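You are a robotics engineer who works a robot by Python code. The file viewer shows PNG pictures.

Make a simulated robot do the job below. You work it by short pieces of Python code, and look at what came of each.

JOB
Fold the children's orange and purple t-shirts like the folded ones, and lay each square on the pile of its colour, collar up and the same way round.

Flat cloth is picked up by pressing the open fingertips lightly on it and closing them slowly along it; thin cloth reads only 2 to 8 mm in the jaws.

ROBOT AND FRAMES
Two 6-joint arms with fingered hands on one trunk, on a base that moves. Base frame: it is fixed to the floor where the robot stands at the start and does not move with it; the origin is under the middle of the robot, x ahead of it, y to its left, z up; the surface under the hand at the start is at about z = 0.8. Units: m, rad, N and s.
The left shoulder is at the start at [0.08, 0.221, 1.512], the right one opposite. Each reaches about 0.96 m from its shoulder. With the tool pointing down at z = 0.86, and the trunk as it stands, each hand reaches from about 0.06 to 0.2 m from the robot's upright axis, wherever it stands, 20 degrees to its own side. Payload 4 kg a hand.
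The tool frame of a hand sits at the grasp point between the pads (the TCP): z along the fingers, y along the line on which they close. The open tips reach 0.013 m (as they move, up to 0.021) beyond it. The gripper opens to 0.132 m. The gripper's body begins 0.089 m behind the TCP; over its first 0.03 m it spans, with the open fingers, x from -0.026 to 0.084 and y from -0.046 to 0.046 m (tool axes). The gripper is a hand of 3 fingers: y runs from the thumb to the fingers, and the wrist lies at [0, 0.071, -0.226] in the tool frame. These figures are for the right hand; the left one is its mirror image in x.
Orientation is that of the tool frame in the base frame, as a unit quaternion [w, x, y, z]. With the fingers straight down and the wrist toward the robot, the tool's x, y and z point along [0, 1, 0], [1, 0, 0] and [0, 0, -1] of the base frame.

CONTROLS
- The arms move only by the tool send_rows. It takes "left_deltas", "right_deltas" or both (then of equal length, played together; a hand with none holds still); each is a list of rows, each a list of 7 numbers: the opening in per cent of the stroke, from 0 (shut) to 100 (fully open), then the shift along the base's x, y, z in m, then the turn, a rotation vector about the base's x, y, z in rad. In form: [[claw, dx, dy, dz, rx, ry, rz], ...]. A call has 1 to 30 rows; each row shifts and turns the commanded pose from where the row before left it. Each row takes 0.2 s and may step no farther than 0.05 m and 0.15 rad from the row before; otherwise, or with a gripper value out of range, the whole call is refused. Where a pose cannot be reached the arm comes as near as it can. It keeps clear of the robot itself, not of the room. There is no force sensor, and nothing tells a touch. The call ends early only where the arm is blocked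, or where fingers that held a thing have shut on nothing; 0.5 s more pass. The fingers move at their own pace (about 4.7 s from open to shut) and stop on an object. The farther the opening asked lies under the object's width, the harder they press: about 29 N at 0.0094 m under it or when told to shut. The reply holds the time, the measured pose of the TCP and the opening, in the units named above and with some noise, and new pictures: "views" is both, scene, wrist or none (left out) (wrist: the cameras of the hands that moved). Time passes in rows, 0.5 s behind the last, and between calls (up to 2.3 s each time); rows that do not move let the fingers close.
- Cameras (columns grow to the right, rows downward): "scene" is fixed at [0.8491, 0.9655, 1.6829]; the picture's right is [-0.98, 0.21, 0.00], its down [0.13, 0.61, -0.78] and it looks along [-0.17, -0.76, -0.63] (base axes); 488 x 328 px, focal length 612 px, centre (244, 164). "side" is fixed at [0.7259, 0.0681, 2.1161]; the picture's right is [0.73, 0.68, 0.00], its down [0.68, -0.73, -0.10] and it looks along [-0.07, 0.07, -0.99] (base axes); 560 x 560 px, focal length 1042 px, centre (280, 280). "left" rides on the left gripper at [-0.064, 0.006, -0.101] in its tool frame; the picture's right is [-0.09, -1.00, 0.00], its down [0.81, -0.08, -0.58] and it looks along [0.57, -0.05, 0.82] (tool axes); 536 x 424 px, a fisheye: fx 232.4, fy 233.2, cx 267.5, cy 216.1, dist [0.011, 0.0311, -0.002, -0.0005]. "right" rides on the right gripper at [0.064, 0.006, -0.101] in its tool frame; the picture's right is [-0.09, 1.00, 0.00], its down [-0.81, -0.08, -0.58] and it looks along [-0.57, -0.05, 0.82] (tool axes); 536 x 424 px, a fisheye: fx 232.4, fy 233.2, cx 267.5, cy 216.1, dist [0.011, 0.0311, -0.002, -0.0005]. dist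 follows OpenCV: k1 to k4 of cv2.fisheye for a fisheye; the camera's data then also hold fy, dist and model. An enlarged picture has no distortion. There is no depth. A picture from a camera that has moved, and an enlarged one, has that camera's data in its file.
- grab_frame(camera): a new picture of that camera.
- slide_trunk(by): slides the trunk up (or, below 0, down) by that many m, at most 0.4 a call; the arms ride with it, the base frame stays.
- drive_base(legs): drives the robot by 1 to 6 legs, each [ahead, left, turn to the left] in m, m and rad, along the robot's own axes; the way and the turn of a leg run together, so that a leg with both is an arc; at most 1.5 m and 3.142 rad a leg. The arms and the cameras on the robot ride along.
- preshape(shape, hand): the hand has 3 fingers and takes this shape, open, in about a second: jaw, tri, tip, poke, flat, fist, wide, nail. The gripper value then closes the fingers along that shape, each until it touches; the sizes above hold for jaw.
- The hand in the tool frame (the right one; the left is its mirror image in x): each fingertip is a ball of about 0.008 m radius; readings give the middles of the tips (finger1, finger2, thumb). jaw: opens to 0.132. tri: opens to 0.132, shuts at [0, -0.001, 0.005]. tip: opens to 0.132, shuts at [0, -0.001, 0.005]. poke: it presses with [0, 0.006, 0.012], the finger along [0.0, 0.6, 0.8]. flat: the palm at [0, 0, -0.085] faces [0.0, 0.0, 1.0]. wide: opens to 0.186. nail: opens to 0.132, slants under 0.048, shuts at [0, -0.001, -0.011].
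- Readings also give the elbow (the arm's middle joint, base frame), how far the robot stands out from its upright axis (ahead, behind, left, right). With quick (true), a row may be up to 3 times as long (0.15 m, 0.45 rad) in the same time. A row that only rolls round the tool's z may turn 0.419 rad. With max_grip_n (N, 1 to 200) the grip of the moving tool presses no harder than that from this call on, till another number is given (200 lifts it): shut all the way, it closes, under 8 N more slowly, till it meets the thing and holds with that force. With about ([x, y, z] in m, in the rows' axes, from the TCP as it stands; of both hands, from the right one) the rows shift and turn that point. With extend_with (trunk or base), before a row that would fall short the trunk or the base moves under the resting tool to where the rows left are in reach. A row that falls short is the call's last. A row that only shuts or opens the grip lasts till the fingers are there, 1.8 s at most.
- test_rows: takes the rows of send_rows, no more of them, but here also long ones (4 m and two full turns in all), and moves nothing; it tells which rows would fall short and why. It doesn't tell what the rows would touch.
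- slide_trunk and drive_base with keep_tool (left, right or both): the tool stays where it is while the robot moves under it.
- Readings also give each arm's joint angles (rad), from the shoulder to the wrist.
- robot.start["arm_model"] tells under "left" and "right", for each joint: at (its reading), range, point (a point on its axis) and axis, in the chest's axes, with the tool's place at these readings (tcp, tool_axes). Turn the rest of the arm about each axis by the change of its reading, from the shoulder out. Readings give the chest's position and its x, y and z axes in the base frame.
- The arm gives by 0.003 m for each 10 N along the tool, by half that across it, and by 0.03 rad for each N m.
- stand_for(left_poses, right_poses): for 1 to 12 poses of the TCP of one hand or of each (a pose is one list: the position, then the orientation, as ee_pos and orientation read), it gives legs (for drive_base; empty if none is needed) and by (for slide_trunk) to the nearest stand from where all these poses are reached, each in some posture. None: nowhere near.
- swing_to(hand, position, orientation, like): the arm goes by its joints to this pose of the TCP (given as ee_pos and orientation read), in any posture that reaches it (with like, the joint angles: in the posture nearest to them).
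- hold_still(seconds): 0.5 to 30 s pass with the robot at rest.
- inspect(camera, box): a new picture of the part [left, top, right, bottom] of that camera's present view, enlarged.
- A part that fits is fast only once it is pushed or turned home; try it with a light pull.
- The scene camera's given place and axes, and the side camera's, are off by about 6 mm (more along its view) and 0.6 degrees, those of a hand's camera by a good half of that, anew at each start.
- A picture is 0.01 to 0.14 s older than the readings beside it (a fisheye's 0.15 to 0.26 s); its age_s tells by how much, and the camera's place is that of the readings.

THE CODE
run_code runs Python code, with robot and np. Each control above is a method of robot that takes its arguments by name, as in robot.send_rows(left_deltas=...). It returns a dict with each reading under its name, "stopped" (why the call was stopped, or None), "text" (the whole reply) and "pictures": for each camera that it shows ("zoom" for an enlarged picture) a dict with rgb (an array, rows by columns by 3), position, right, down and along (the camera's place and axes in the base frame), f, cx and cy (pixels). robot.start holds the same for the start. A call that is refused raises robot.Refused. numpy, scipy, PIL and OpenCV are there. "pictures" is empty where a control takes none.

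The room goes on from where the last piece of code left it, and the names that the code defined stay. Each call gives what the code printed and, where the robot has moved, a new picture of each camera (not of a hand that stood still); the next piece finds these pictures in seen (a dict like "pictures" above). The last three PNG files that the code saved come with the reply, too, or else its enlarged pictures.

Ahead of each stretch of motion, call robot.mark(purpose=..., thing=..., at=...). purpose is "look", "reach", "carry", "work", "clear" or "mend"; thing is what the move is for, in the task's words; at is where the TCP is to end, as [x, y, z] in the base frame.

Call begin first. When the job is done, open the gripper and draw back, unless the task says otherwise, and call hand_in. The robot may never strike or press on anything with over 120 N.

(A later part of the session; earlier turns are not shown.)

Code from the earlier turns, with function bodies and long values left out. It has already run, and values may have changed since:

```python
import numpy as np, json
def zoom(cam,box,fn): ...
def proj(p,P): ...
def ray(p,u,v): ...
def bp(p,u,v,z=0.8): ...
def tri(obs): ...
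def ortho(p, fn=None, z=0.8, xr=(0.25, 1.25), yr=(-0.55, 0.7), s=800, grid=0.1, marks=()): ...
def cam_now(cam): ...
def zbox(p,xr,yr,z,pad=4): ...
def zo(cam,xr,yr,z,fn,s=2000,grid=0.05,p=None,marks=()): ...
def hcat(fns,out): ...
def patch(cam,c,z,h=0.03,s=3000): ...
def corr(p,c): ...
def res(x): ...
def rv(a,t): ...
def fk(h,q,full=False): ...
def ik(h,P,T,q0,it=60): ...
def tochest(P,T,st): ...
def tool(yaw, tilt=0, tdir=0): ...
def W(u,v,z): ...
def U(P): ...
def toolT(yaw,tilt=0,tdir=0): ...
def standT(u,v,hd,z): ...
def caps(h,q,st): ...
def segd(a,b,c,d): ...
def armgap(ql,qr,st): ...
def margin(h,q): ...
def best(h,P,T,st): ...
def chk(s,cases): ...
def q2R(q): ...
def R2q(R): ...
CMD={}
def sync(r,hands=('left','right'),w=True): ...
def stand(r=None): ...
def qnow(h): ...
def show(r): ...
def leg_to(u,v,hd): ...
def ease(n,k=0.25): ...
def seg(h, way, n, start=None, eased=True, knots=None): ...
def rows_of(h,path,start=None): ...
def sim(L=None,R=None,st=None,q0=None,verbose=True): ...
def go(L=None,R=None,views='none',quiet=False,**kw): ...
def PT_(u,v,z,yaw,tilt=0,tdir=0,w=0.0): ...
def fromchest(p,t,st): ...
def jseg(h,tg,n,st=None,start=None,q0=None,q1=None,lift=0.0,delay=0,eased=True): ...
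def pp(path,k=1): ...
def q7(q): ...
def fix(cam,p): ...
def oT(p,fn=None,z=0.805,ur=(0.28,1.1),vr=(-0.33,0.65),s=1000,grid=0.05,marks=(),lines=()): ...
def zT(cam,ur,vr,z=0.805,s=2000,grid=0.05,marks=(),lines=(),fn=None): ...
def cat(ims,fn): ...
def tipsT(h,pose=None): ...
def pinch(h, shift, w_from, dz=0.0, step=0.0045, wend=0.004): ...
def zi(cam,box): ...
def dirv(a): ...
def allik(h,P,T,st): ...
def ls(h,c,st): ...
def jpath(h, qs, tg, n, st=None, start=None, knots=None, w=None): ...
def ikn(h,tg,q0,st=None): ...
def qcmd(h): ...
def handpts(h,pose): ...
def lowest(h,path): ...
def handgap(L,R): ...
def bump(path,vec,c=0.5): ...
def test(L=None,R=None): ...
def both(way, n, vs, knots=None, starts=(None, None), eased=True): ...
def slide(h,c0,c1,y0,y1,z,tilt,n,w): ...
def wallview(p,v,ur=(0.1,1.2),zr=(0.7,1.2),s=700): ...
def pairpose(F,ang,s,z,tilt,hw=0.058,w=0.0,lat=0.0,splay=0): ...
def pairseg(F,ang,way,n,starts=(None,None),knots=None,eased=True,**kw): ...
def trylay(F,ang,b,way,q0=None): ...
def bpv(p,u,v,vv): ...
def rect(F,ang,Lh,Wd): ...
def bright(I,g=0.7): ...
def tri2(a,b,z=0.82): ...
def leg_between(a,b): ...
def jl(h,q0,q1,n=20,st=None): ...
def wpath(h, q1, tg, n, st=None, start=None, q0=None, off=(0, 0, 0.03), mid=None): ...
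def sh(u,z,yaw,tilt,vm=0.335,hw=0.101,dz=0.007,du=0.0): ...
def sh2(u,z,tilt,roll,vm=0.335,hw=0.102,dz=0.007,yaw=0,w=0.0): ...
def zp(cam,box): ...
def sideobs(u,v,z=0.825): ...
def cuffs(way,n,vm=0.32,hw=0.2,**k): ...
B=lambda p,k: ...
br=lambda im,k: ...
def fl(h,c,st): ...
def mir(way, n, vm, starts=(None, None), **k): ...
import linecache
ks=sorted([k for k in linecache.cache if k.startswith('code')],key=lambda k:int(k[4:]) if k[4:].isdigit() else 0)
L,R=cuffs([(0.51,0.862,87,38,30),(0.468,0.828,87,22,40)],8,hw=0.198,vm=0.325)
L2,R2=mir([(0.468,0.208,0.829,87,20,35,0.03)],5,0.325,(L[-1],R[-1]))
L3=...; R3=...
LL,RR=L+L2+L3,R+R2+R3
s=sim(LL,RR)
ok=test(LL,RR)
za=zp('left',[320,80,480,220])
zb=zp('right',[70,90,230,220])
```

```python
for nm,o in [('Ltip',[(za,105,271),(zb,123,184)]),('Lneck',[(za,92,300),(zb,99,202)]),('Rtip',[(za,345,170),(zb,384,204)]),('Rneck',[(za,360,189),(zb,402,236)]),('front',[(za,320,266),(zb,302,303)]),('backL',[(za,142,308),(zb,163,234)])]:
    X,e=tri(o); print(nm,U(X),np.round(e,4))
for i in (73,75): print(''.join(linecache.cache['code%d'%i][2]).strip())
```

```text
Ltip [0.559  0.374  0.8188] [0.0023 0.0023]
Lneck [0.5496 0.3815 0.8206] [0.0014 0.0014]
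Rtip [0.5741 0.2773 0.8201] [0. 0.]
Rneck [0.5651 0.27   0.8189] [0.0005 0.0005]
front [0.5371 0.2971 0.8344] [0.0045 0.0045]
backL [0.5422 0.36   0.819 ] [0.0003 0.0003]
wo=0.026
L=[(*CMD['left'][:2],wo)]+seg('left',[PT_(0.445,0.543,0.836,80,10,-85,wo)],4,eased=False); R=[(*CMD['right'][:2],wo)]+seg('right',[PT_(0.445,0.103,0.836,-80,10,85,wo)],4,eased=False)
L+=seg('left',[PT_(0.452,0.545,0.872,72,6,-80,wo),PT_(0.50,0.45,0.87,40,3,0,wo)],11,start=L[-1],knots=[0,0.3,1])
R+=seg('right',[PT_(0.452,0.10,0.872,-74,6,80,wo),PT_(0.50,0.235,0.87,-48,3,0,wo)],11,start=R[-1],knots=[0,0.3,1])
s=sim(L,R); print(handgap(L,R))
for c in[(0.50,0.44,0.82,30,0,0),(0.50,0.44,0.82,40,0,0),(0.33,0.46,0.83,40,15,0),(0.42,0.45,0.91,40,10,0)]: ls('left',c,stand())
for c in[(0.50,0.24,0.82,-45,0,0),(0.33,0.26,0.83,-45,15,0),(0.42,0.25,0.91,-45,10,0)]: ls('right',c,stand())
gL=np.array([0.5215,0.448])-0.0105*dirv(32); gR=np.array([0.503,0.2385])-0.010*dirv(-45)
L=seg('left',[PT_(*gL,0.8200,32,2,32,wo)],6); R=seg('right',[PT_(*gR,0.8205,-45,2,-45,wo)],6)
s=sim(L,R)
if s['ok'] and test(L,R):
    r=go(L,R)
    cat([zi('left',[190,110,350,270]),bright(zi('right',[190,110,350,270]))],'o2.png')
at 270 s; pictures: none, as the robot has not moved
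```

```python
wo=0.026
gL=np.array([0.5295,0.425])-0.009*dirv(32); gR=np.array([0.542,0.223])-0.009*dirv(-35)
L=seg('left',[PT_(*gL,0.862,34,4,20,wo),PT_(*gL,0.8208,32,2,32,wo)],10,knots=[0,0.6,1]); R=seg('right',[PT_(*gR,0.862,-37,4,-20,wo),PT_(*gR,0.8208,-35,2,-35,wo)],10,knots=[0,0.6,1])
s=sim(L,R); print(handgap(L,R)); ok=test(L,R)
if s['ok'] and ok:
    robot.mark(purpose='reach',thing='purple t-shirt, both shoulders',at=W(*gR,0.82).tolist())
    r=go(L,R)
    cat([zi('left',[190,110,350,270]),br(zi('right',[190,110,350,270]),1.7)],'hands.png')
```

```text
rows 10 step 0.019 turn 0.137 err {'left': np.float64(0.0872), 'right': np.float64(0.0568)} margin {'left': np.float64(0.0), 'right': np.float64(0.0)} jump {'left': np.float64(0.09), 'right': np.float64(0.08)} gap 0.036@6 low 0.895 q {'left': [-0.16, 0.2, 1.51, -2.63, 2.01, -2.23], 'right': [-0.23, 0.24, 1.44, -2.59, 2.01, -2.12]}
(np.float64(0.04), 9)
left hand would fall short: row 3, 4, 5, 6 (row 3: joint 5 at its end (1 is at the shoulder); short by 0.016 m and 0.14 rad; the last pose is in reach with the trunk moved by 0.1 m; with extend_with the robot looks for a place from which the rows are in reach)
right hand would fall short: row 4, 5, 6 (row 4: joint 5 at its end (1 is at the shoulder); short by 0.012 m and 0.105 rad; the last pose is in reach with the trunk moved by 0.05 m; with extend_with the robot looks for a place from which the rows are in reach)
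at 270 s; pictures: scene, side
```

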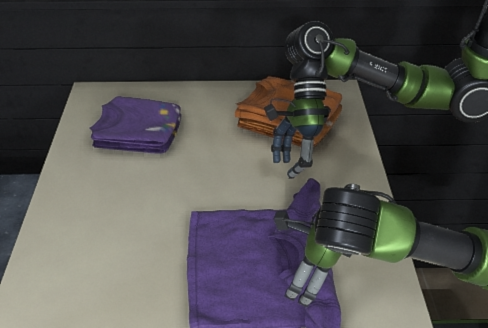

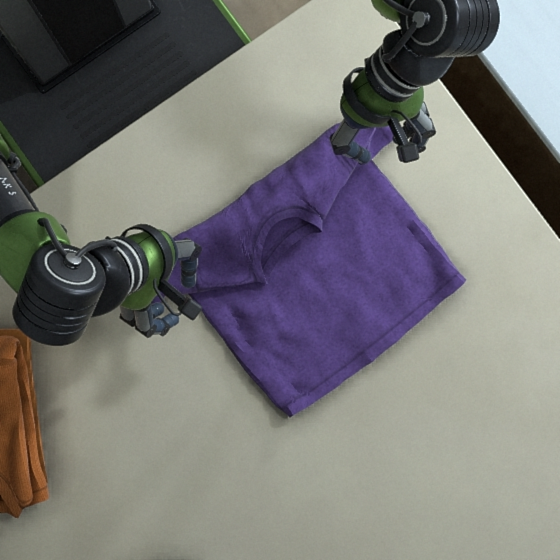

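```python
def foldway(sg,ax,uh,uc,hemyaw,cuffyaw):
    # sg=+1 left side; key poses (u,v,z,yaw,tilt,tdir) for hem hand and cuff hand
    td=90*sg
    H=[(uh,ax+sg*0.135,0.8135,hemyaw,2,-td),(uh,ax+sg*0.11,0.84,hemyaw,4,td),(uh,ax+sg*0.075,0.848,hemyaw,14,td),(uh,ax+sg*0.045,0.832,hemyaw,20,td),(uh,ax-sg*0.0,0.83,hemyaw,5,-td)]
    C=[(uc,ax+sg*0.21,0.8135,cuffyaw+sg*15,2,-td),(uc,ax+sg*0.17,0.88,cuffyaw+sg*10,4,td),(uc,ax+sg*0.07,0.915,cuffyaw,12,td),(uc,ax-sg*0.03,0.84,cuffyaw-sg*10,18,td),(uc,ax-sg*0.09,0.835,cuffyaw-sg*10,0,td)]
    return H,C
def fam(q): return 'F' if q[4]>0 and q[3]<0 else ('G' if q[4]>0 else 'N')
def feas(h,keys,st):
    out=[]
    for q in allik(h,W(*keys[0][:3]),toolT(*keys[0][3:]),st):
        qs=[q]; good=True
        for k in keys[1:]:
            qq,e=ik(h,*tochest(W(*k[:3]),toolT(*k[3:]),st),qs[-1])
            if e>0.002: good=False;break
            qs.append(qq)
        if good: out.append(qs)
    return out
import time; t0=time.time()
ax=0.337
for cz in (1.42,1.53):
  for bu,bv,hd in [(0.046,0.309,0),(0.12,0.33,0),(0.12,0.42,0),(0.10,0.33,15),(0.10,0.25,25),(0.16,0.40,0)]:
    st=standT(bu,bv,hd,cz); res=[]
    for hy in (90,-90):
        H,_=foldway(1,ax,0.705,0.44,hy,90); res.append(('R hem',hy,[(fam(qs[0]),round(min(margin('right',q) for q in qs),2)) for qs in feas('right',H,st)]))
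    for cy in (70,-100):
        _,C=foldway(1,ax,0.705,0.44,90,cy); res.append(('L cuff',cy,[(fam(qs[0]),round(min(margin('left',q) for q in qs),2)) for qs in feas('left',C,st)]))
    print(cz,bu,bv,hd,[(a,b,[(f,float(m)) for f,m in c]) for a,b,c in res])
print(time.time()-t0)
```

```text
1.42 0.046 0.309 0 [('R hem', 90, []), ('R hem', -90, []), ('L cuff', 70, []), ('L cuff', -100, [])]
1.42 0.12 0.33 0 [('R hem', 90, []), ('R hem', -90, [('N', 0.62), ('F', 0.3)]), ('L cuff', 70, [('N', 0.06), ('F', 0.06)]), ('L cuff', -100, [])]
1.42 0.12 0.42 0 [('R hem', 90, []), ('R hem', -90, [('N', 0.5), ('F', 0.32)]), ('L cuff', 70, [('N', 0.17), ('F', 0.17)]), ('L cuff', -100, [])]
1.42 0.1 0.33 15 [('R hem', 90, []), ('R hem', -90, [('N', 0.55), ('F', 0.3)]), ('L cuff', 70, [('N', 0.03), ('F', 0.03)]), ('L cuff', -100, [])]
1.42 0.1 0.25 25 [('R hem', 90, []), ('R hem', -90, [('N', 0.61), ('F', 0.28)]), ('L cuff', 70, []), ('L cuff', -100, [])]
1.42 0.16 0.4 0 [('R hem', 90, [('N', 0.11), ('G', 0.05)]), ('R hem', -90, [('N', 0.49), ('F', 0.31)]), ('L cuff', 70, [('N', 0.19), ('F', 0.17)]), ('L cuff', -100, [])]
1.53 0.046 0.309 0 [('R hem', 90, []), ('R hem', -90, []), ('L cuff', 70, [('N', 0.27), ('F', 0.16)]), ('L cuff', -100, [('N', 0.02), ('G', 0.02)])]
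1.53 0.12 0.33 0 [('R hem', 90, []), ('R hem', -90, []), ('L cuff', 70, [('N', 0.34), ('F', 0.17)]), ('L cuff', -100, [])]
1.53 0.12 0.42 0 [('R hem', 90, []), ('R hem', -90, []), ('L cuff', 70, [('N', 0.45), ('F', 0.18)]), ('L cuff', -100, [])]
1.53 0.1 0.33 15 [('R hem', 90, []), ('R hem', -90, []), ('L cuff', 70, [('N', 0.31), ('F', 0.17)]), ('L cuff', -100, [])]
1.53 0.1 0.25 25 [('R hem', 90, []), ('R hem', -90, []), ('L cuff', 70, [('N', 0.2), ('F', 0.14)]), ('L cuff', -100, [('N', 0.15), ('G', 0.15)])]
1.53 0.16 0.4 0 [('R hem', 90, []), ('R hem', -90, [('N', 0.48), ('F', 0.36)]), ('L cuff', 70, [('N', 0.48), ('F', 0.18)]), ('L cuff', -100, [])]
6.999380588531494
at 270 s; pictures: none, as the robot has not moved
```

```python
robot.mark(purpose='reach',thing='purple t-shirt, both shoulders',at=W(*gR,0.82).tolist())
r=robot.slide_trunk(by=0.13,keep_tool='both'); sync(r); show(r)
L=seg('left',[PT_(*gL,0.862,34,4,20,wo),PT_(*gL,0.8208,32,2,32,wo)],10,knots=[0,0.6,1]); R=seg('right',[PT_(*gR,0.862,-37,4,-20,wo),PT_(*gR,0.8208,-35,2,-35,wo)],10,knots=[0,0.6,1])
s=sim(L,R); print(handgap(L,R)); ok=test(L,R)
if s['ok'] and ok:
    r=go(L,R)
    cat([zi('left',[190,110,350,270]),br(zi('right',[190,110,350,270]),1.7)],'hands.png')
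```

```text
t 272.1 stopped None base [0.1055, 0.2938, -0.199] chest z 1.5291
  left uvz [0.5348 0.4742 0.9135] err [0. 0. 0.] rot 0.000 w 0.0297 q [ 0.08 -0.04  1.66 -2.42  1.67 -2.05] tips [[-0.0113, 0.0225, 0.0046], [0.0122, 0.0233, 0.0063], [0.0002, -0.0237, 0.0039]]
  right uvz [0.5343 0.1749 0.9132] err [0. 0. 0.] rot 0.000 w 0.0308 q [-0.01 -0.04  1.66 -2.42  1.61 -1.97] tips [[0.012, 0.0232, 0.0047], [-0.0125, 0.0228, 0.0055], [-0.0002, -0.0238, 0.0039]]
rows 10 step 0.018 turn 0.137 err {'left': np.float64(0.0001), 'right': np.float64(0.0001)} margin {'left': np.float64(0.11), 'right': np.float64(0.18)} jump {'left': np.float64(0.09), 'right': np.float64(0.1)} gap 0.043@9 low 0.898 q {'left': [-0.17, 0.26, 1.03, -2.71, 1.8, -2.43], 'right': [-0.23, 0.32, 0.94, -2.66, 1.73, -2.34]}
(np.float64(0.04), 9)
every row is in reach
t 274.5 stopped None base [0.1055, 0.2938, -0.199] chest z 1.5289
  left uvz [0.5217 0.4199 0.822 ] err [-0.0001 -0.0004  0.0012] rot 0.004 w 0.0257 q [-0.17  0.24  1.07 -2.71  1.82 -2.41] tips [[-0.0121, 0.0207, 0.0063], [0.0123, 0.0219, 0.0047], [0.0007, -0.0224, 0.0042]]
  right uvz [0.5344 0.2277 0.8213] err [-0.0002 -0.0004  0.0005] rot 0.002 w 0.0254 q [-0.23  0.3   0.99 -2.66  1.75 -2.33] tips [[0.0127, 0.0207, 0.0049], [-0.0117, 0.0207, 0.0052], [0.0, -0.022, 0.0045]]
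at 275 s; pictures: scene, right, left, side, hands.png
```

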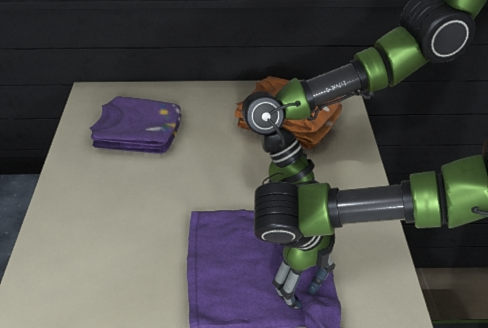

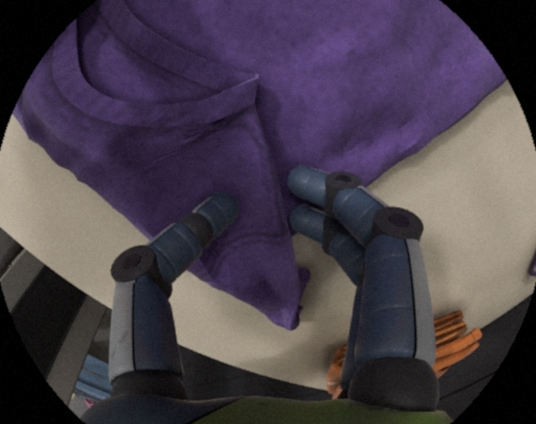

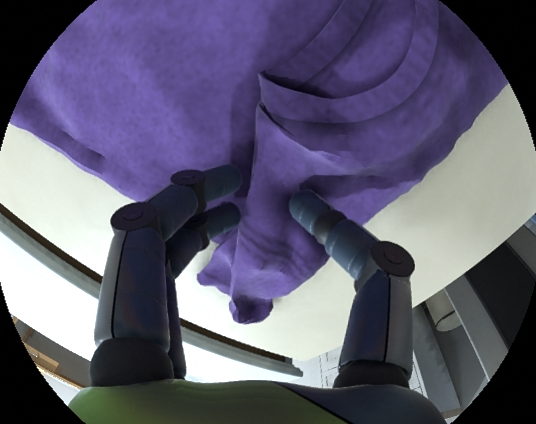

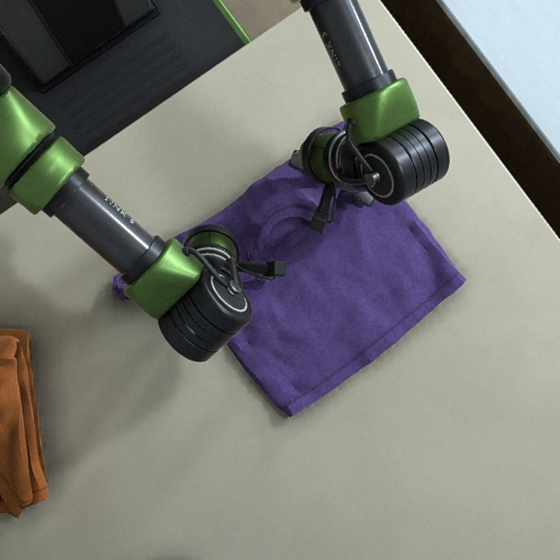

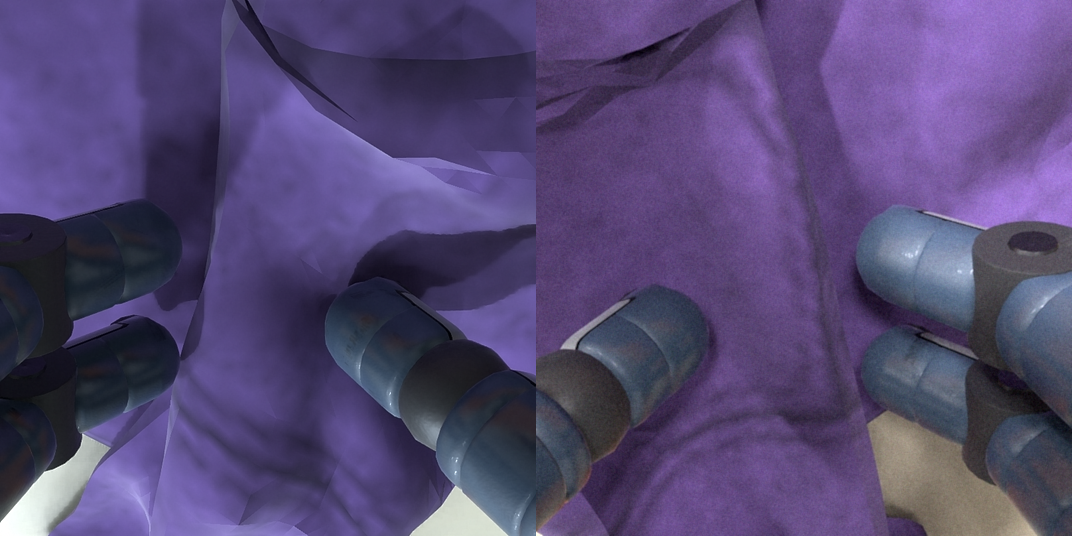

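```python
robot.mark(purpose='work',thing='purple t-shirt: turn the collar end back',at=W(0.51,0.232,0.865).tolist())
L=pinch('left',-0.7*dirv(32),wo,dz=-0.0018); R=pinch('right',-0.7*dirv(-35),wo,dz=-0.0015)
L+=seg('left',[PT_(0.497,0.42,0.862,36,5,0)],5,start=L[-1]); R+=seg('right',[PT_(0.508,0.232,0.865,-38,5,0)],5,start=R[-1])
s=sim(L,R)
if s['ok'] and test(L,R):
    r=go(L,R)
    cat([zi('left',[150,40,400,300]),br(zi('right',[150,40,400,300]),1.7)],'hands.png')
```

```text
rows 11 step 0.012 turn 0.023 err {'left': np.float64(0.0002), 'right': np.float64(0.0001)} margin {'left': np.float64(0.12), 'right': np.float64(0.18)} jump {'left': np.float64(0.09), 'right': np.float64(0.1)} gap 0.034@4 low 0.896 q {'left': [-0.16, 0.1, 1.38, -2.65, 1.89, -2.31], 'right': [-0.24, 0.14, 1.33, -2.61, 1.83, -2.21]}
every row is in reach
t 277.3 stopped None base [0.1055, 0.2938, -0.199] chest z 1.5288
  left uvz [0.496  0.42   0.8628] err [-0.001   0.      0.0008] rot 0.004 w 0.0092 q [-0.17  0.08  1.41 -2.65  1.89 -2.3 ] tips [[-0.0122, 0.0068, 0.0034], [0.0113, 0.0073, 0.0023], [-0.0001, -0.0064, 0.0]]
  right uvz [0.5077 0.2317 0.8663] err [-0.0003 -0.0003  0.0013] rot 0.003 w 0.0 q [-0.24  0.13  1.36 -2.61  1.84 -2.2 ] tips [[0.0116, 0.0049, 0.0073], [-0.0118, 0.0031, 0.0049], [-0.0008, -0.0051, 0.0045]]
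at 278 s; pictures: scene, right, left, side, hands.png
```

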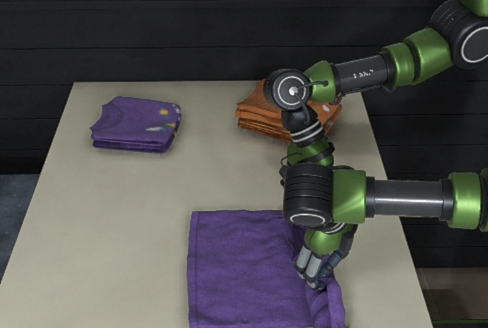

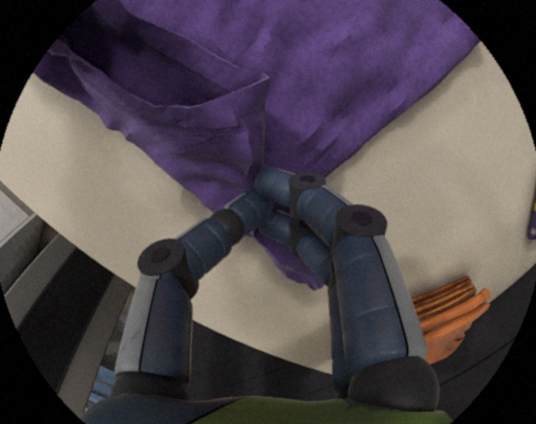

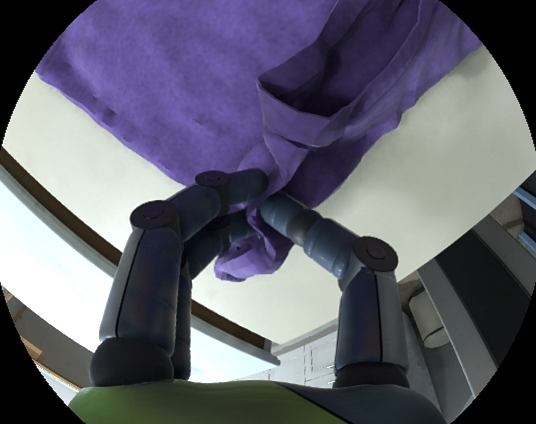

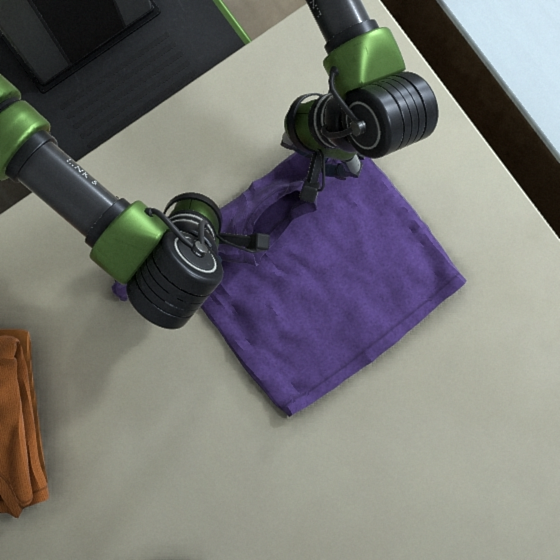

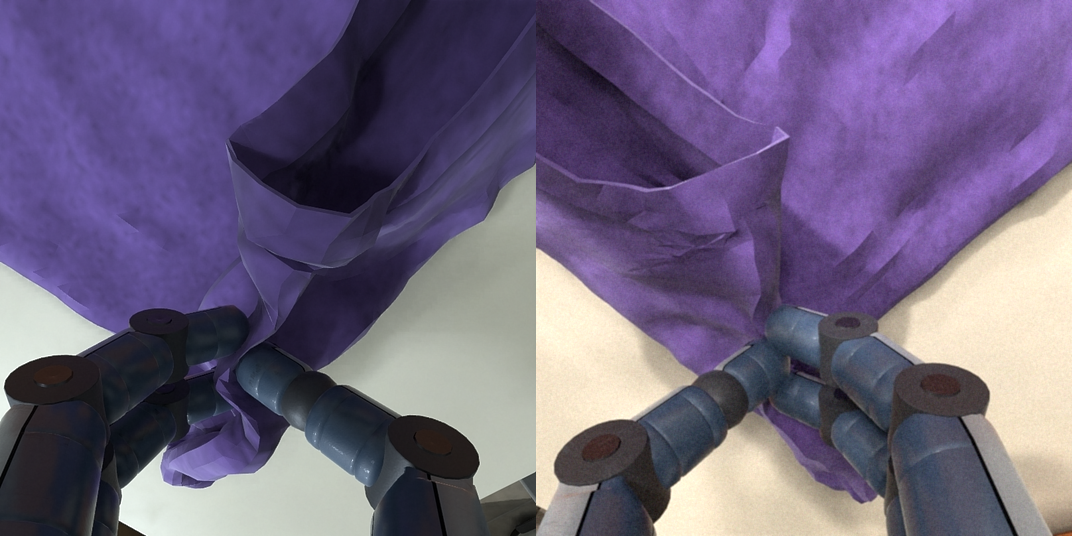

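```python
L=seg('left',[PT_(0.445,0.423,0.888,40,12,0),PT_(0.392,0.426,0.868,36,22,0),PT_(0.360,0.428,0.833,33,28,0)],11)
R=seg('right',[PT_(0.452,0.231,0.893,-40,12,0),PT_(0.398,0.229,0.872,-36,22,0),PT_(0.364,0.228,0.833,-33,28,0)],11)
s=sim(L,R)
if s['ok'] and test(L,R):
    robot.mark(purpose='work',thing='purple t-shirt: turn the collar end back',at=R[-1][0].tolist())
    r=go(L,R)
    cat([zT('left',(0.28,0.52),(0.28,0.60),0.812,2200),br(zT('right',(0.28,0.52),(0.06,0.38),0.812,2200),1.7)],'hands.png')
    zT('side',(0.28,0.8),(0.05,0.62),0.81,s=1500,fn='zs.png')
```

```text
rows 11 step 0.020 turn 0.061 err {'left': np.float64(0.0002), 'right': np.float64(0.0002)} margin {'left': np.float64(0.11), 'right': np.float64(0.11)} jump {'left': np.float64(0.1), 'right': np.float64(0.11)} gap 0.049@0 low 0.895 q {'left': [-0.33, -0.47, 1.8, -2.75, 1.35, -2.41], 'right': [-0.51, -0.41, 1.77, -2.75, 1.3, -2.24]}
every row is in reach
t 280.3 stopped None base [0.1055, 0.2938, -0.199] chest z 1.5288
  left uvz [0.3589 0.4273 0.8345] err [-0.0011 -0.0007  0.0015] rot 0.006 w 0.0089 q [-0.34 -0.48  1.81 -2.75  1.35 -2.41] tips [[-0.0122, 0.0068, 0.0034], [0.0113, 0.0073, 0.0023], [-0.0001, -0.0064, 0.0]]
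  right uvz [0.3635 0.2276 0.8345] err [-0.0005 -0.0004  0.0015] rot 0.005 w 0.0 q [-0.52 -0.43  1.78 -2.76  1.3  -2.24] tips [[0.0124, 0.0039, 0.0064], [-0.0118, 0.0031, 0.0049], [-0.0008, -0.0051, 0.0045]]
at 281 s; pictures: scene, right, left, side, hands.png, zs.png
```

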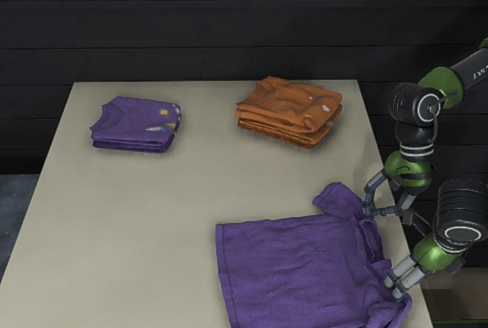

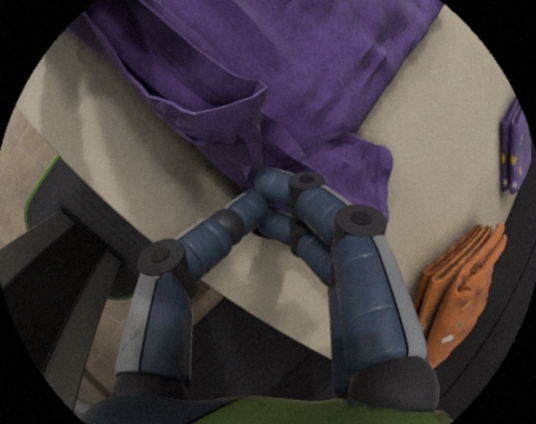

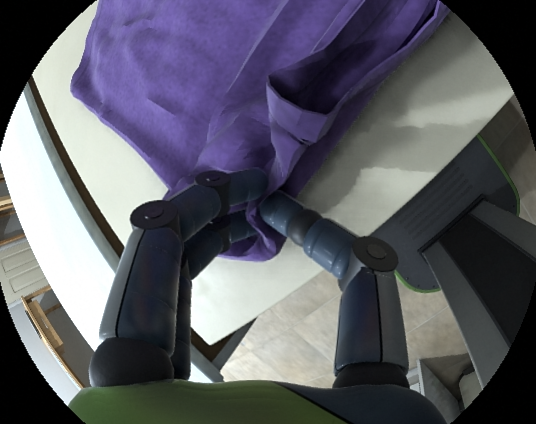

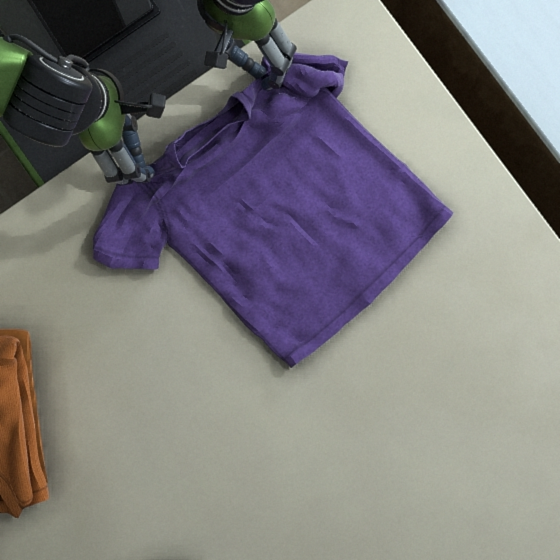

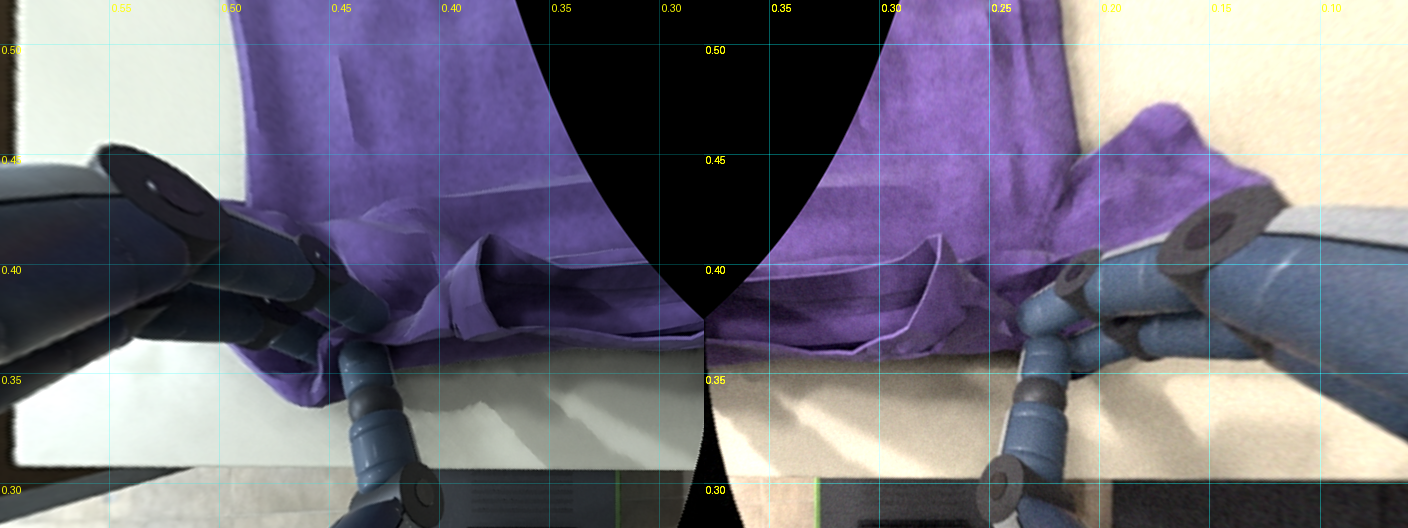

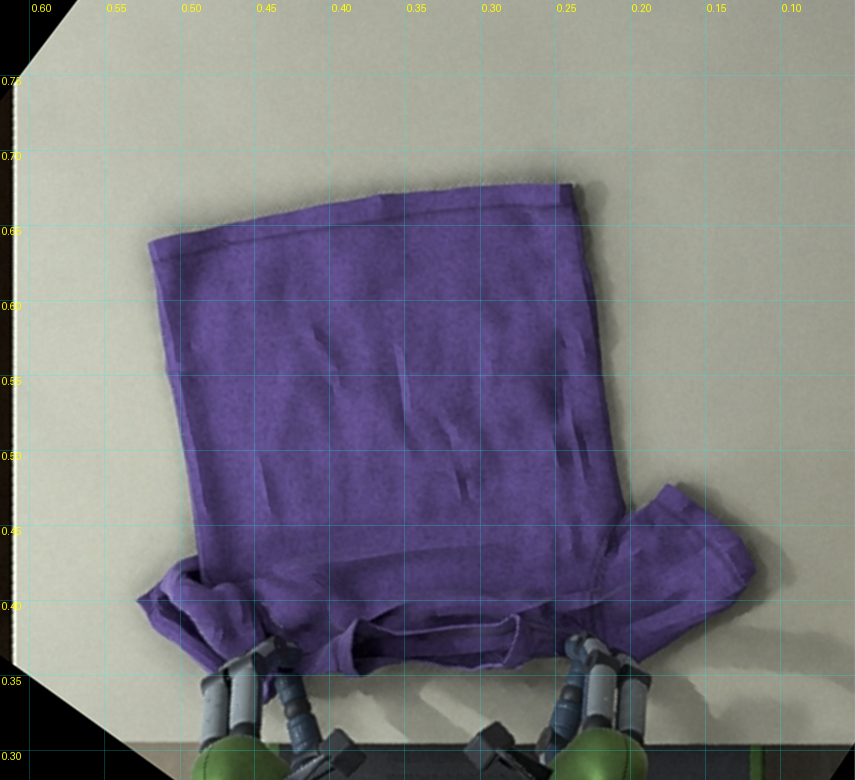

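```python
wo=0.032
L=[(*CMD['left'][:2],wo)]+seg('left',[PT_(0.350,0.426,0.838,33,22,0,wo)],4,eased=False); R=[(*CMD['right'][:2],wo)]+seg('right',[PT_(0.354,0.229,0.838,-33,22,0,wo)],4,eased=False)
L+=seg('left',[PT_(0.325,0.424,0.832,33,17,0,wo),PT_(0.285,0.424,0.830,35,20,0,wo),PT_(0.285,0.44,0.885,45,28,0,wo),PT_(0.36,0.48,0.93,60,28,0,wo)],16,start=L[-1],knots=[0,0.2,0.48,0.72,1])
R+=seg('right',[PT_(0.328,0.229,0.832,-33,17,0,wo),PT_(0.288,0.229,0.830,-35,20,0,wo),PT_(0.288,0.21,0.885,-45,28,0,wo),PT_(0.36,0.17,0.93,-60,28,0,wo)],16,start=R[-1],knots=[0,0.2,0.48,0.72,1])
s=sim(L,R); ok=test(L,R); print(handgap(L,R),lowest('left',L),[np.round(t,3) for t in tipsT('left',L[11])])
```

```text
rows 21 step 0.025 turn 0.072 err {'left': np.float64(0.0001), 'right': np.float64(0.0001)} margin {'left': np.float64(0.11), 'right': np.float64(0.11)} jump {'left': np.float64(0.14), 'right': np.float64(0.14)} gap 0.047@10 low 0.895 q {'left': [0.08, -0.6, 2.13, -2.54, 1.5, -2.36], 'right': [-0.14, -0.6, 2.13, -2.56, 1.39, -2.18]}
every row is in reach
(np.float64(0.044), 10) 0.8117766186594052 [array([0.302, 0.446, 0.83 ]), array([0.315, 0.426, 0.834]), array([0.27 , 0.408, 0.82 ])]
at 281 s; pictures: scene, side
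```

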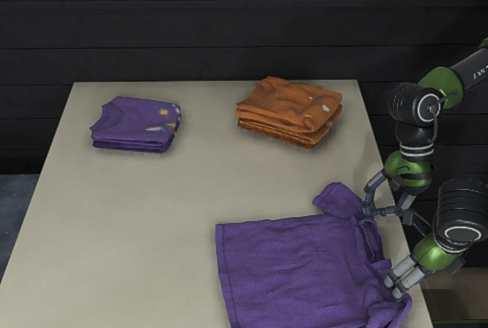

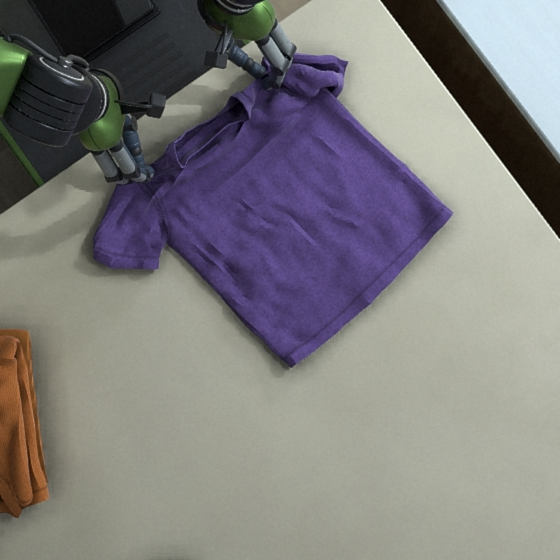

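```python
L=[(*CMD['left'][:2],wo)]+seg('left',[PT_(0.350,0.426,0.838,33,18,0,wo)],4,eased=False); R=[(*CMD['right'][:2],wo)]+seg('right',[PT_(0.354,0.229,0.838,-33,18,0,wo)],4,eased=False)
L+=seg('left',[PT_(0.328,0.424,0.831,33,9,0,wo),PT_(0.288,0.424,0.828,35,8,0,wo),PT_(0.285,0.435,0.88,42,20,0,wo),PT_(0.34,0.47,0.93,60,28,0,wo)],16,start=L[-1],knots=[0,0.2,0.48,0.72,1])
R+=seg('right',[PT_(0.331,0.229,0.831,-33,9,0,wo),PT_(0.292,0.229,0.828,-35,8,0,wo),PT_(0.288,0.215,0.88,-42,20,0,wo),PT_(0.34,0.18,0.93,-60,28,0,wo)],16,start=R[-1],knots=[0,0.2,0.48,0.72,1])
s=sim(L,R); ok=test(L,R); print(handgap(L,R),lowest('left',L))
if s['ok'] and ok:
    robot.mark(purpose='work',thing='purple t-shirt: smooth the collar end',at=W(0.292,0.229,0.828).tolist())
    r=go(L,R)
    cat([zT('left',(0.26,0.50),(0.28,0.60),0.812,2200),br(zT('right',(0.26,0.50),(0.06,0.38),0.812,2200),1.7)],'hands.png')
    zT('side',(0.25,0.75),(0.05,0.62),0.81,s=1600,fn='zs.png')
```

```text
rows 21 step 0.022 turn 0.095 err {'left': np.float64(0.0002), 'right': np.float64(0.0002)} margin {'left': np.float64(0.11), 'right': np.float64(0.11)} jump {'left': np.float64(0.1), 'right': np.float64(0.1)} gap 0.047@10 low 0.895 q {'left': [0.02, -0.66, 2.15, -2.54, 1.44, -2.32], 'right': [-0.23, -0.65, 2.15, -2.57, 1.31, -2.12]}
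every row is in reach
(np.float64(0.044), 10) 0.8120186420558634
t 286.5 stopped None base [0.1055, 0.2938, -0.199] chest z 1.5288
  left uvz [0.34   0.4692 0.9301] err [-0.     -0.0008  0.0001] rot 0.002 w 0.0321 q [ 0.02 -0.67  2.16 -2.54  1.44 -2.33] tips [[-0.0122, 0.0241, 0.0058], [0.0122, 0.0245, 0.0065], [0.0006, -0.0246, 0.0043]]
  right uvz [0.3394 0.1795 0.9304] err [-0.0006 -0.0005  0.0004] rot 0.009 w 0.0324 q [-0.24 -0.66  2.16 -2.57  1.31 -2.11] tips [[0.0115, 0.0242, 0.0052], [-0.0121, 0.0239, 0.0052], [0.0005, -0.0248, 0.0042]]
at 286 s; pictures: scene, right, left, side, hands.png, zs.png
```

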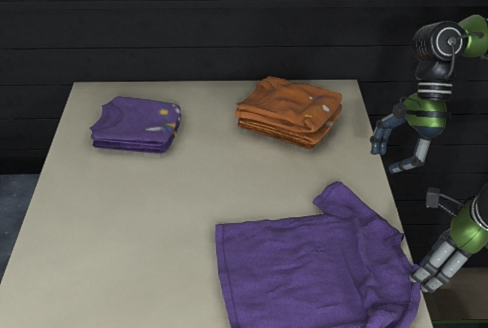

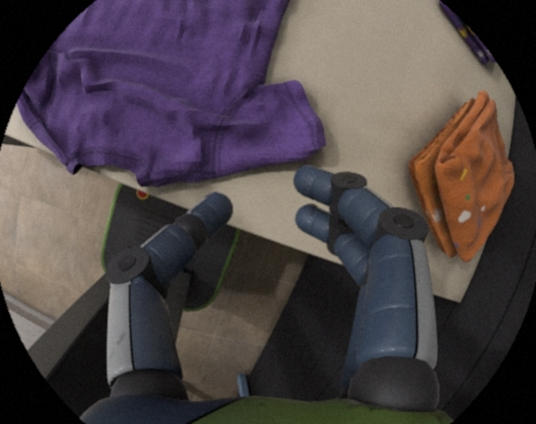

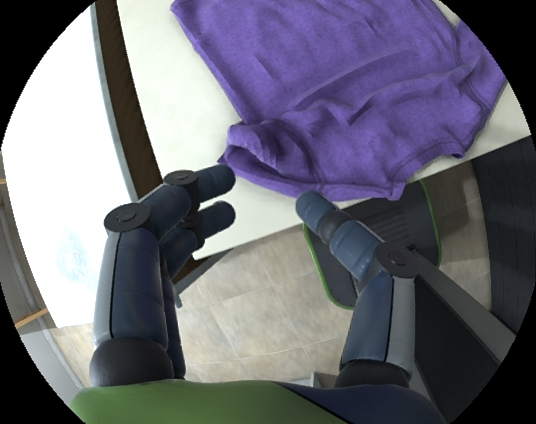

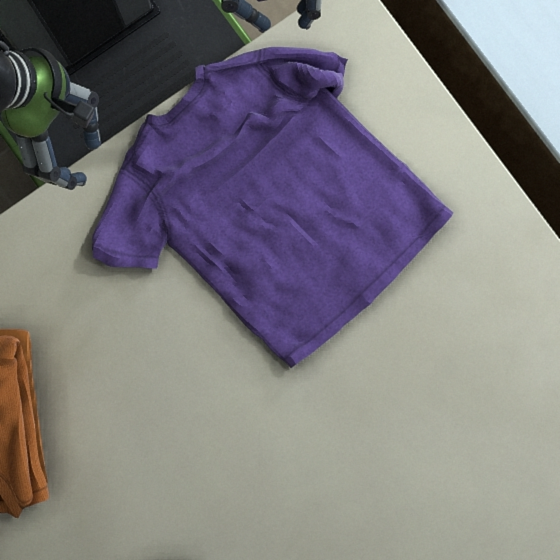

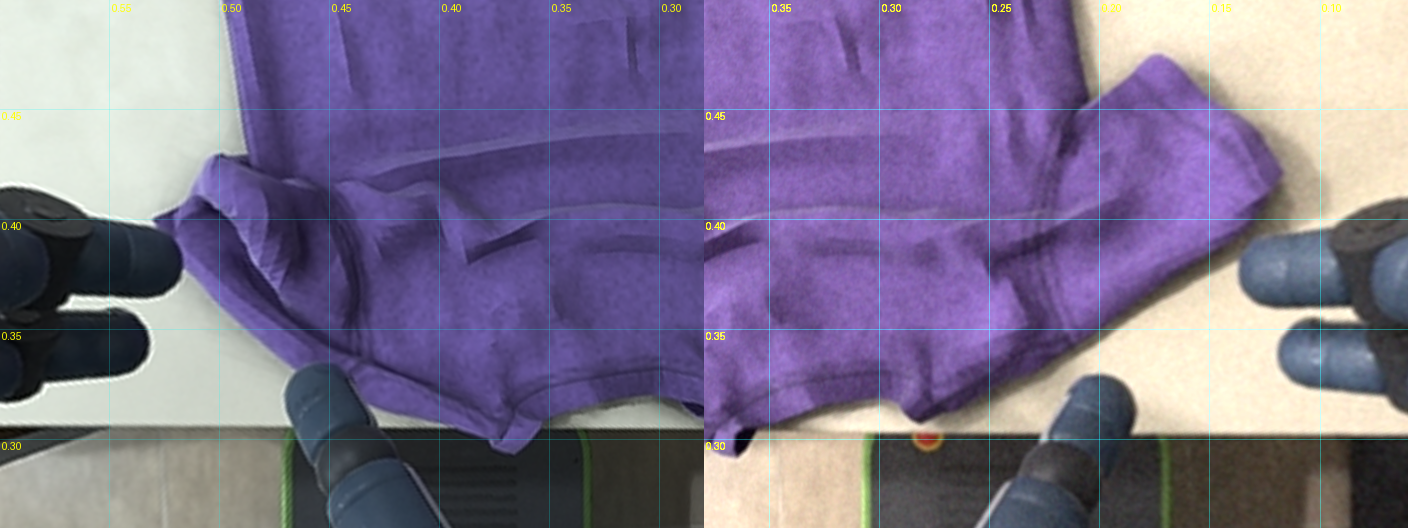

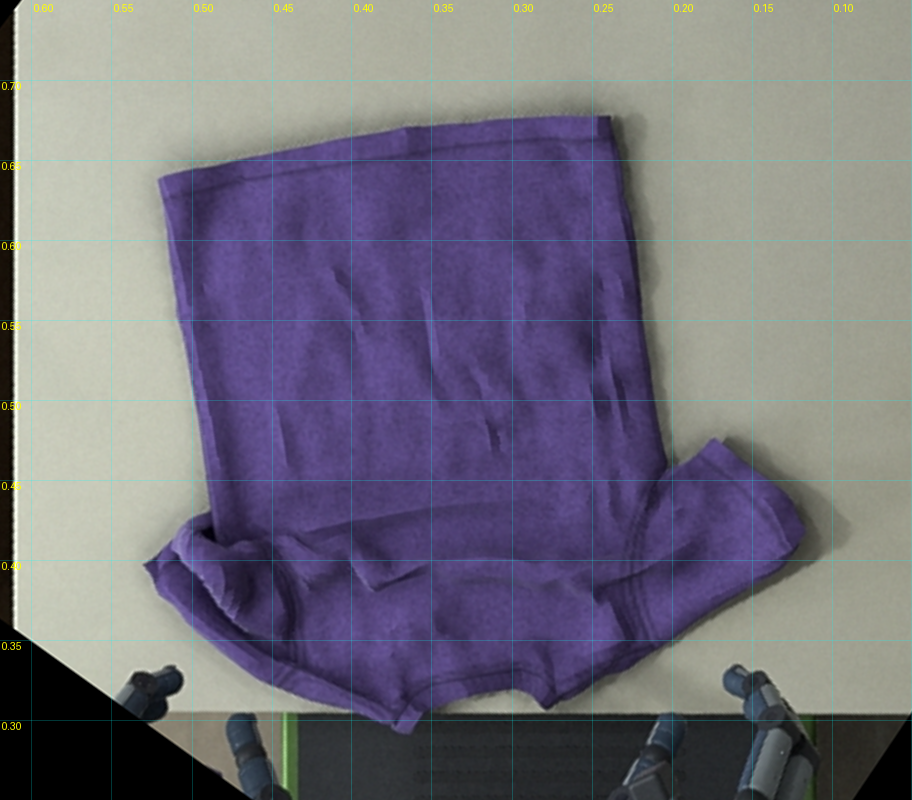

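```python
H0=np.array([0.665,0.3795]); A0=8.6
def SL(x,y): return H0+x*dirv(A0)+y*dirv(A0+90)
def SP(x,y,z,yaw,tilt=0,tdir=0,w=0.0): p=SL(x,y); return PT_(p[0],p[1],z,yaw+A0,tilt,tdir+A0,w)
def SK(x,y,z,yaw,tilt=0,tdir=0): p=SL(x,y); return (p[0],p[1],z,yaw+A0,tilt,tdir+A0)
def toS(P): d=np.array(P[:2])-H0; return np.array([d@dirv(A0),d@dirv(A0+90)])
def keys(sg,ft=0):
    hy=-90*sg
    H=[SK(-0.025,sg*0.128,0.8135,hy,2,-90*sg),SK(-0.025,sg*0.11,0.84,hy,4,90*sg),SK(-0.025,sg*0.08,0.848,hy,14,90*sg),SK(-0.025,sg*0.05,0.832,hy,20,90*sg),SK(-0.025,sg*0.0,0.83,hy,5,-90*sg)]
    C=[SK(-0.28,sg*0.205,0.8135,sg*100,2,-90*sg),SK(-0.28,sg*0.17,0.875,sg*95,8,sg*20),SK(-0.28,sg*0.08,0.905,sg*85,14,sg*45),SK(-0.28,-sg*0.02,0.84,sg*75,18,sg*70),SK(-0.28,-sg*0.08,0.835,sg*75,3,sg*20)]
    return H,C
def bestF(h,K,st):
    c=[qs for qs in feas(h,K,st) if fam(qs[0])=='F']
    return (round(float(min(margin(h,q) for q in c[0])),2),c[0]) if c else (None,None)
for cz in (1.44,1.48,1.53):
  for bu,bv,hd in [(0.046,0.309,0),(0.09,0.309,0),(0.09,0.309,8.6),(0.12,0.309,8.6),(0.12,0.309,0),(0.15,0.309,8.6)]:
    st=standT(bu,bv,hd,cz); o=[]
    for sg,hh,hc in((-1,'left','right'),(1,'right','left')):
        H,C=keys(sg); a,qa=bestF(hh,H,st); b,qb=bestF(hc,C,st); g=None
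        if qa and qb: g=round(min(armgap(*( (x,y) if hh=='left' else (y,x)),st) for x,y in zip(qa,qb)),3)
        o.append((a,b,g))
    print(cz,bu,bv,hd,o)
```

```text
1.44 0.046 0.309 0 [(0.31, 0.07, np.float64(0.022)), (None, 0.03, None)]
1.44 0.09 0.309 0 [(0.3, 0.05, np.float64(0.019)), (0.32, 0.01, np.float64(0.017))]
1.44 0.09 0.309 8.6 [(0.3, 0.04, np.float64(0.025)), (0.31, 0.02, np.float64(0.012))]
1.44 0.12 0.309 8.6 [(0.29, 0.02, np.float64(0.023)), (0.3, 0.01, np.float64(0.014))]
1.44 0.12 0.309 0 [(0.29, 0.03, np.float64(0.019)), (0.31, None, None)]
1.44 0.15 0.309 8.6 [(0.29, None, None), (0.29, None, None)]
1.48 0.046 0.309 0 [(0.33, 0.07, np.float64(0.036)), (None, 0.04, None)]
1.48 0.09 0.309 0 [(0.31, 0.05, np.float64(0.032)), (None, 0.01, None)]
1.48 0.09 0.309 8.6 [(0.32, 0.04, np.float64(0.038)), (0.32, 0.03, np.float64(0.025))]
1.48 0.12 0.309 8.6 [(0.31, 0.02, np.float64(0.036)), (0.32, 0.01, np.float64(0.027))]
1.48 0.12 0.309 0 [(0.31, 0.04, np.float64(0.031)), (0.33, 0.0, np.float64(0.031))]
1.48 0.15 0.309 8.6 [(0.3, 0.0, np.float64(0.036)), (0.31, None, None)]
1.53 0.046 0.309 0 [(None, 0.08, None), (None, 0.05, None)]
1.53 0.09 0.309 0 [(0.33, 0.06, np.float64(0.05)), (None, 0.03, None)]
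1.53 0.09 0.309 8.6 [(None, 0.05, None), (None, 0.04, None)]
1.53 0.12 0.309 8.6 [(None, 0.04, None), (0.35, 0.02, np.float64(0.045))]
1.53 0.12 0.309 0 [(0.34, 0.05, np.float64(0.048)), (None, 0.01, None)]
1.53 0.15 0.309 8.6 [(0.34, 0.01, np.float64(0.052)), (0.34, 0.01, np.float64(0.046))]
at 286 s; pictures: none, as the robot has not moved
```

```python
def keys(sg,ft=0):
    hy=-90*sg
    H=[SK(-0.025,sg*0.128,0.8135,hy,2,-90*sg),SK(-0.025,sg*0.11,0.84,hy,4,90*sg),SK(-0.025,sg*0.08,0.848,hy,14,90*sg),SK(-0.025,sg*0.05,0.832,hy,20,90*sg),SK(-0.025,sg*0.0,0.83,hy,5,-90*sg)]
    y0=90 if sg<0 else 78
    C=[SK(-0.28,sg*0.205,0.8135,sg*y0,2,-90*sg),SK(-0.28,sg*0.17,0.875,sg*(y0-5),8,-sg*10),SK(-0.28,sg*0.08,0.905,sg*(y0-12),14,sg*35),SK(-0.28,-sg*0.02,0.84,sg*(y0-20),18,sg*60),SK(-0.28,-sg*0.08,0.835,sg*(y0-20),3,sg*20)]
    return H,C
for cz,bu in ((1.47,0.105),(1.46,0.10),(1.48,0.12)):
    st=standT(bu,0.309,0,cz)
    for sg,hh,hc in((-1,'left','right'),(1,'right','left')):
        H,C=keys(sg); a,qa=bestF(hh,H,st); b,qb=bestF(hc,C,st); g=None
        if qa and qb: g=[round(float(armgap(*( (x,y) if hh=='left' else (y,x)),st)),3) for x,y in zip(qa,qb)]
        print(cz,bu,sg,a,b,g, None if not qa else np.round(qa[0],2), None if not qb else np.round(np.array(qb)[:,3:5].T,2).tolist())
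pl=cam_now('left')
zi('left',[130,200,330,340]).save('hands.png')
```

```text
1.47 0.105 -1 0.3 0.05 [0.137, 0.147, 0.114, 0.051, 0.025] [-0.44  0.41  0.97 -2.52  1.07 -1.2 ] [[-2.44, -2.42, -2.67, -2.81, -2.53], [1.69, 1.65, 1.48, 1.42, 1.31]]
1.47 0.105 1 0.33 0.08 [0.132, 0.144, 0.103, 0.038, 0.014] [-0.67  0.67  0.53 -2.43  0.97 -1.39] [[-2.51, -2.47, -2.68, -2.78, -2.52], [1.81, 1.74, 1.51, 1.48, 1.36]]
1.46 0.1 -1 0.3 0.05 [0.137, 0.147, 0.113, 0.049, 0.022] [-0.44  0.41  1.   -2.52  1.09 -1.19] [[-2.43, -2.42, -2.67, -2.81, -2.53], [1.71, 1.68, 1.52, 1.45, 1.34]]
1.46 0.1 1 0.32 0.08 [0.132, 0.144, 0.101, 0.036, 0.011] [-0.67  0.66  0.58 -2.45  1.   -1.37] [[-2.5, -2.46, -2.68, -2.78, -2.52], [1.83, 1.76, 1.54, 1.52, 1.39]]
1.48 0.12 -1 0.31 0.05 [0.137, 0.147, 0.116, 0.053, 0.028] [-0.45  0.37  1.   -2.52  1.05 -1.2 ] [[-2.44, -2.42, -2.68, -2.82, -2.53], [1.66, 1.62, 1.43, 1.37, 1.27]]
1.48 0.12 1 0.33 0.08 [0.132, 0.144, 0.106, 0.041, 0.017] [-0.69  0.62  0.58 -2.44  0.96 -1.38] [[-2.52, -2.48, -2.69, -2.78, -2.52], [1.8, 1.72, 1.45, 1.44, 1.32]]
at 286 s; pictures: hands.png
```

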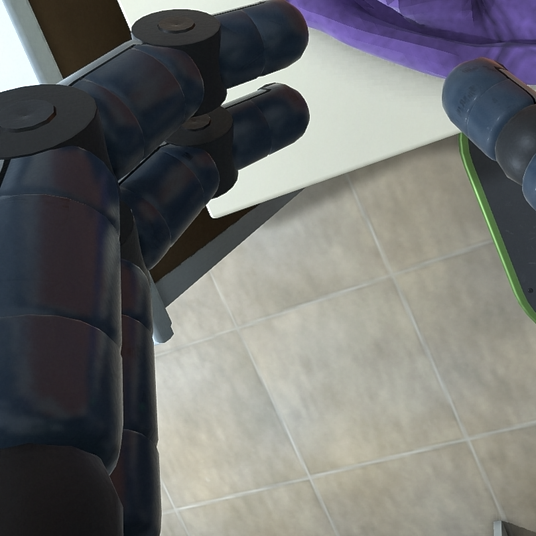

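```python
st=standT(0.11,0.297,0,1.47); H,C=keys(1); a,_=bestF('right',H,st); b,_=bestF('left',C,st); print(a,b)
assert a and b
robot.mark(purpose='reach',thing='purple t-shirt, right cuff and hem corner',at=SP(-0.28,-0.205,0.85,0)[0].tolist())
r=robot.drive_base(legs=[leg_to(0.11,0.297,0)]); sync(r); print(r['stopped'])
r=robot.slide_trunk(by=1.47-r['chest position'][2]); sync(r); show(r); print(U([*r['robot x, y, heading'][:2],0]))
w1=0.028
tH=SP(-0.024,-0.129,0.85,90,2,90,w1); tC=SP(-0.283,-0.204,0.85,-92,2,88,w1)
L=seg('left',[PT_(0.52,0.40,0.895,80,14,0,w1),PT_(0.63,0.28,0.88,95,5,40,w1),tH],14)
R=seg('right',[PT_(0.41,0.15,0.872,-72,14,20,w1),tC],10)
s=sim(L,R); ok=test(L,R); print(handgap(L,R))
if s['ok'] and ok:
    r=go(L,R)
    cat([oT(cam_now('left'),None,0.807,(0.58,0.74),(0.18,0.34),3500,0.02,marks=tipsT('left')),br(oT(cam_now('right'),None,0.808,(0.34,0.50),(0.07,0.23),3500,0.02,marks=tipsT('right')),1.7)],'hands.png')
```

```text
0.32 0.08
None
t 289.5 stopped None base [0.1721, 0.2675, -0.194] chest z 1.4693
  left uvz [0.4039 0.458  0.8722] err [0. 0. 0.] rot 0.000 w 0.0321 q [ 0.02 -0.67  2.16 -2.54  1.45 -2.33] tips [[-0.0122, 0.0241, 0.0058], [0.0122, 0.0245, 0.0065], [0.0006, -0.0246, 0.0043]]
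  right uvz [0.4044 0.1682 0.8725] err [0. 0. 0.] rot 0.000 w 0.0324 q [-0.24 -0.66  2.16 -2.58  1.31 -2.1 ] tips [[0.0115, 0.0242, 0.0052], [-0.0121, 0.0239, 0.0052], [0.0005, -0.0248, 0.0042]]
[0.1163 0.296  0.    ]
rows 14 step 0.033 turn 0.097 err {'left': np.float64(0.0), 'right': np.float64(0.0001)} margin {'left': np.float64(0.27), 'right': np.float64(0.3)} jump {'left': np.float64(0.16), 'right': np.float64(0.08)} gap 0.134@10 low 0.927 q {'left': [-0.43, 0.33, 1.2, -2.55, 1.2, -1.12], 'right': [0.08, -0.41, 1.98, -2.42, 1.7, -1.71]}
every row is in reach
(np.float64(0.132), 10)
t 293.1 stopped None base [0.1721, 0.2675, -0.194] chest z 1.4698
  left uvz [0.6613 0.2478 0.8486] err [ 0.0007 -0.0006 -0.0014] rot 0.003 w 0.0275 q [-0.43  0.34  1.19 -2.56  1.2  -1.12] tips [[-0.0116, 0.0223, 0.0053], [0.0112, 0.0216, 0.0054], [0.0006, -0.0229, 0.0039]]
  right uvz [0.417  0.1353 0.8484] err [ 0.0013 -0.0001 -0.0016] rot 0.002 w 0.0278 q [ 0.08 -0.4   1.97 -2.42  1.7  -1.71] tips [[0.012, 0.022, 0.005], [-0.0123, 0.0214, 0.0052], [0.0003, -0.0227, 0.0037]]
at 293 s; pictures: scene, right, left, side, hands.png
```

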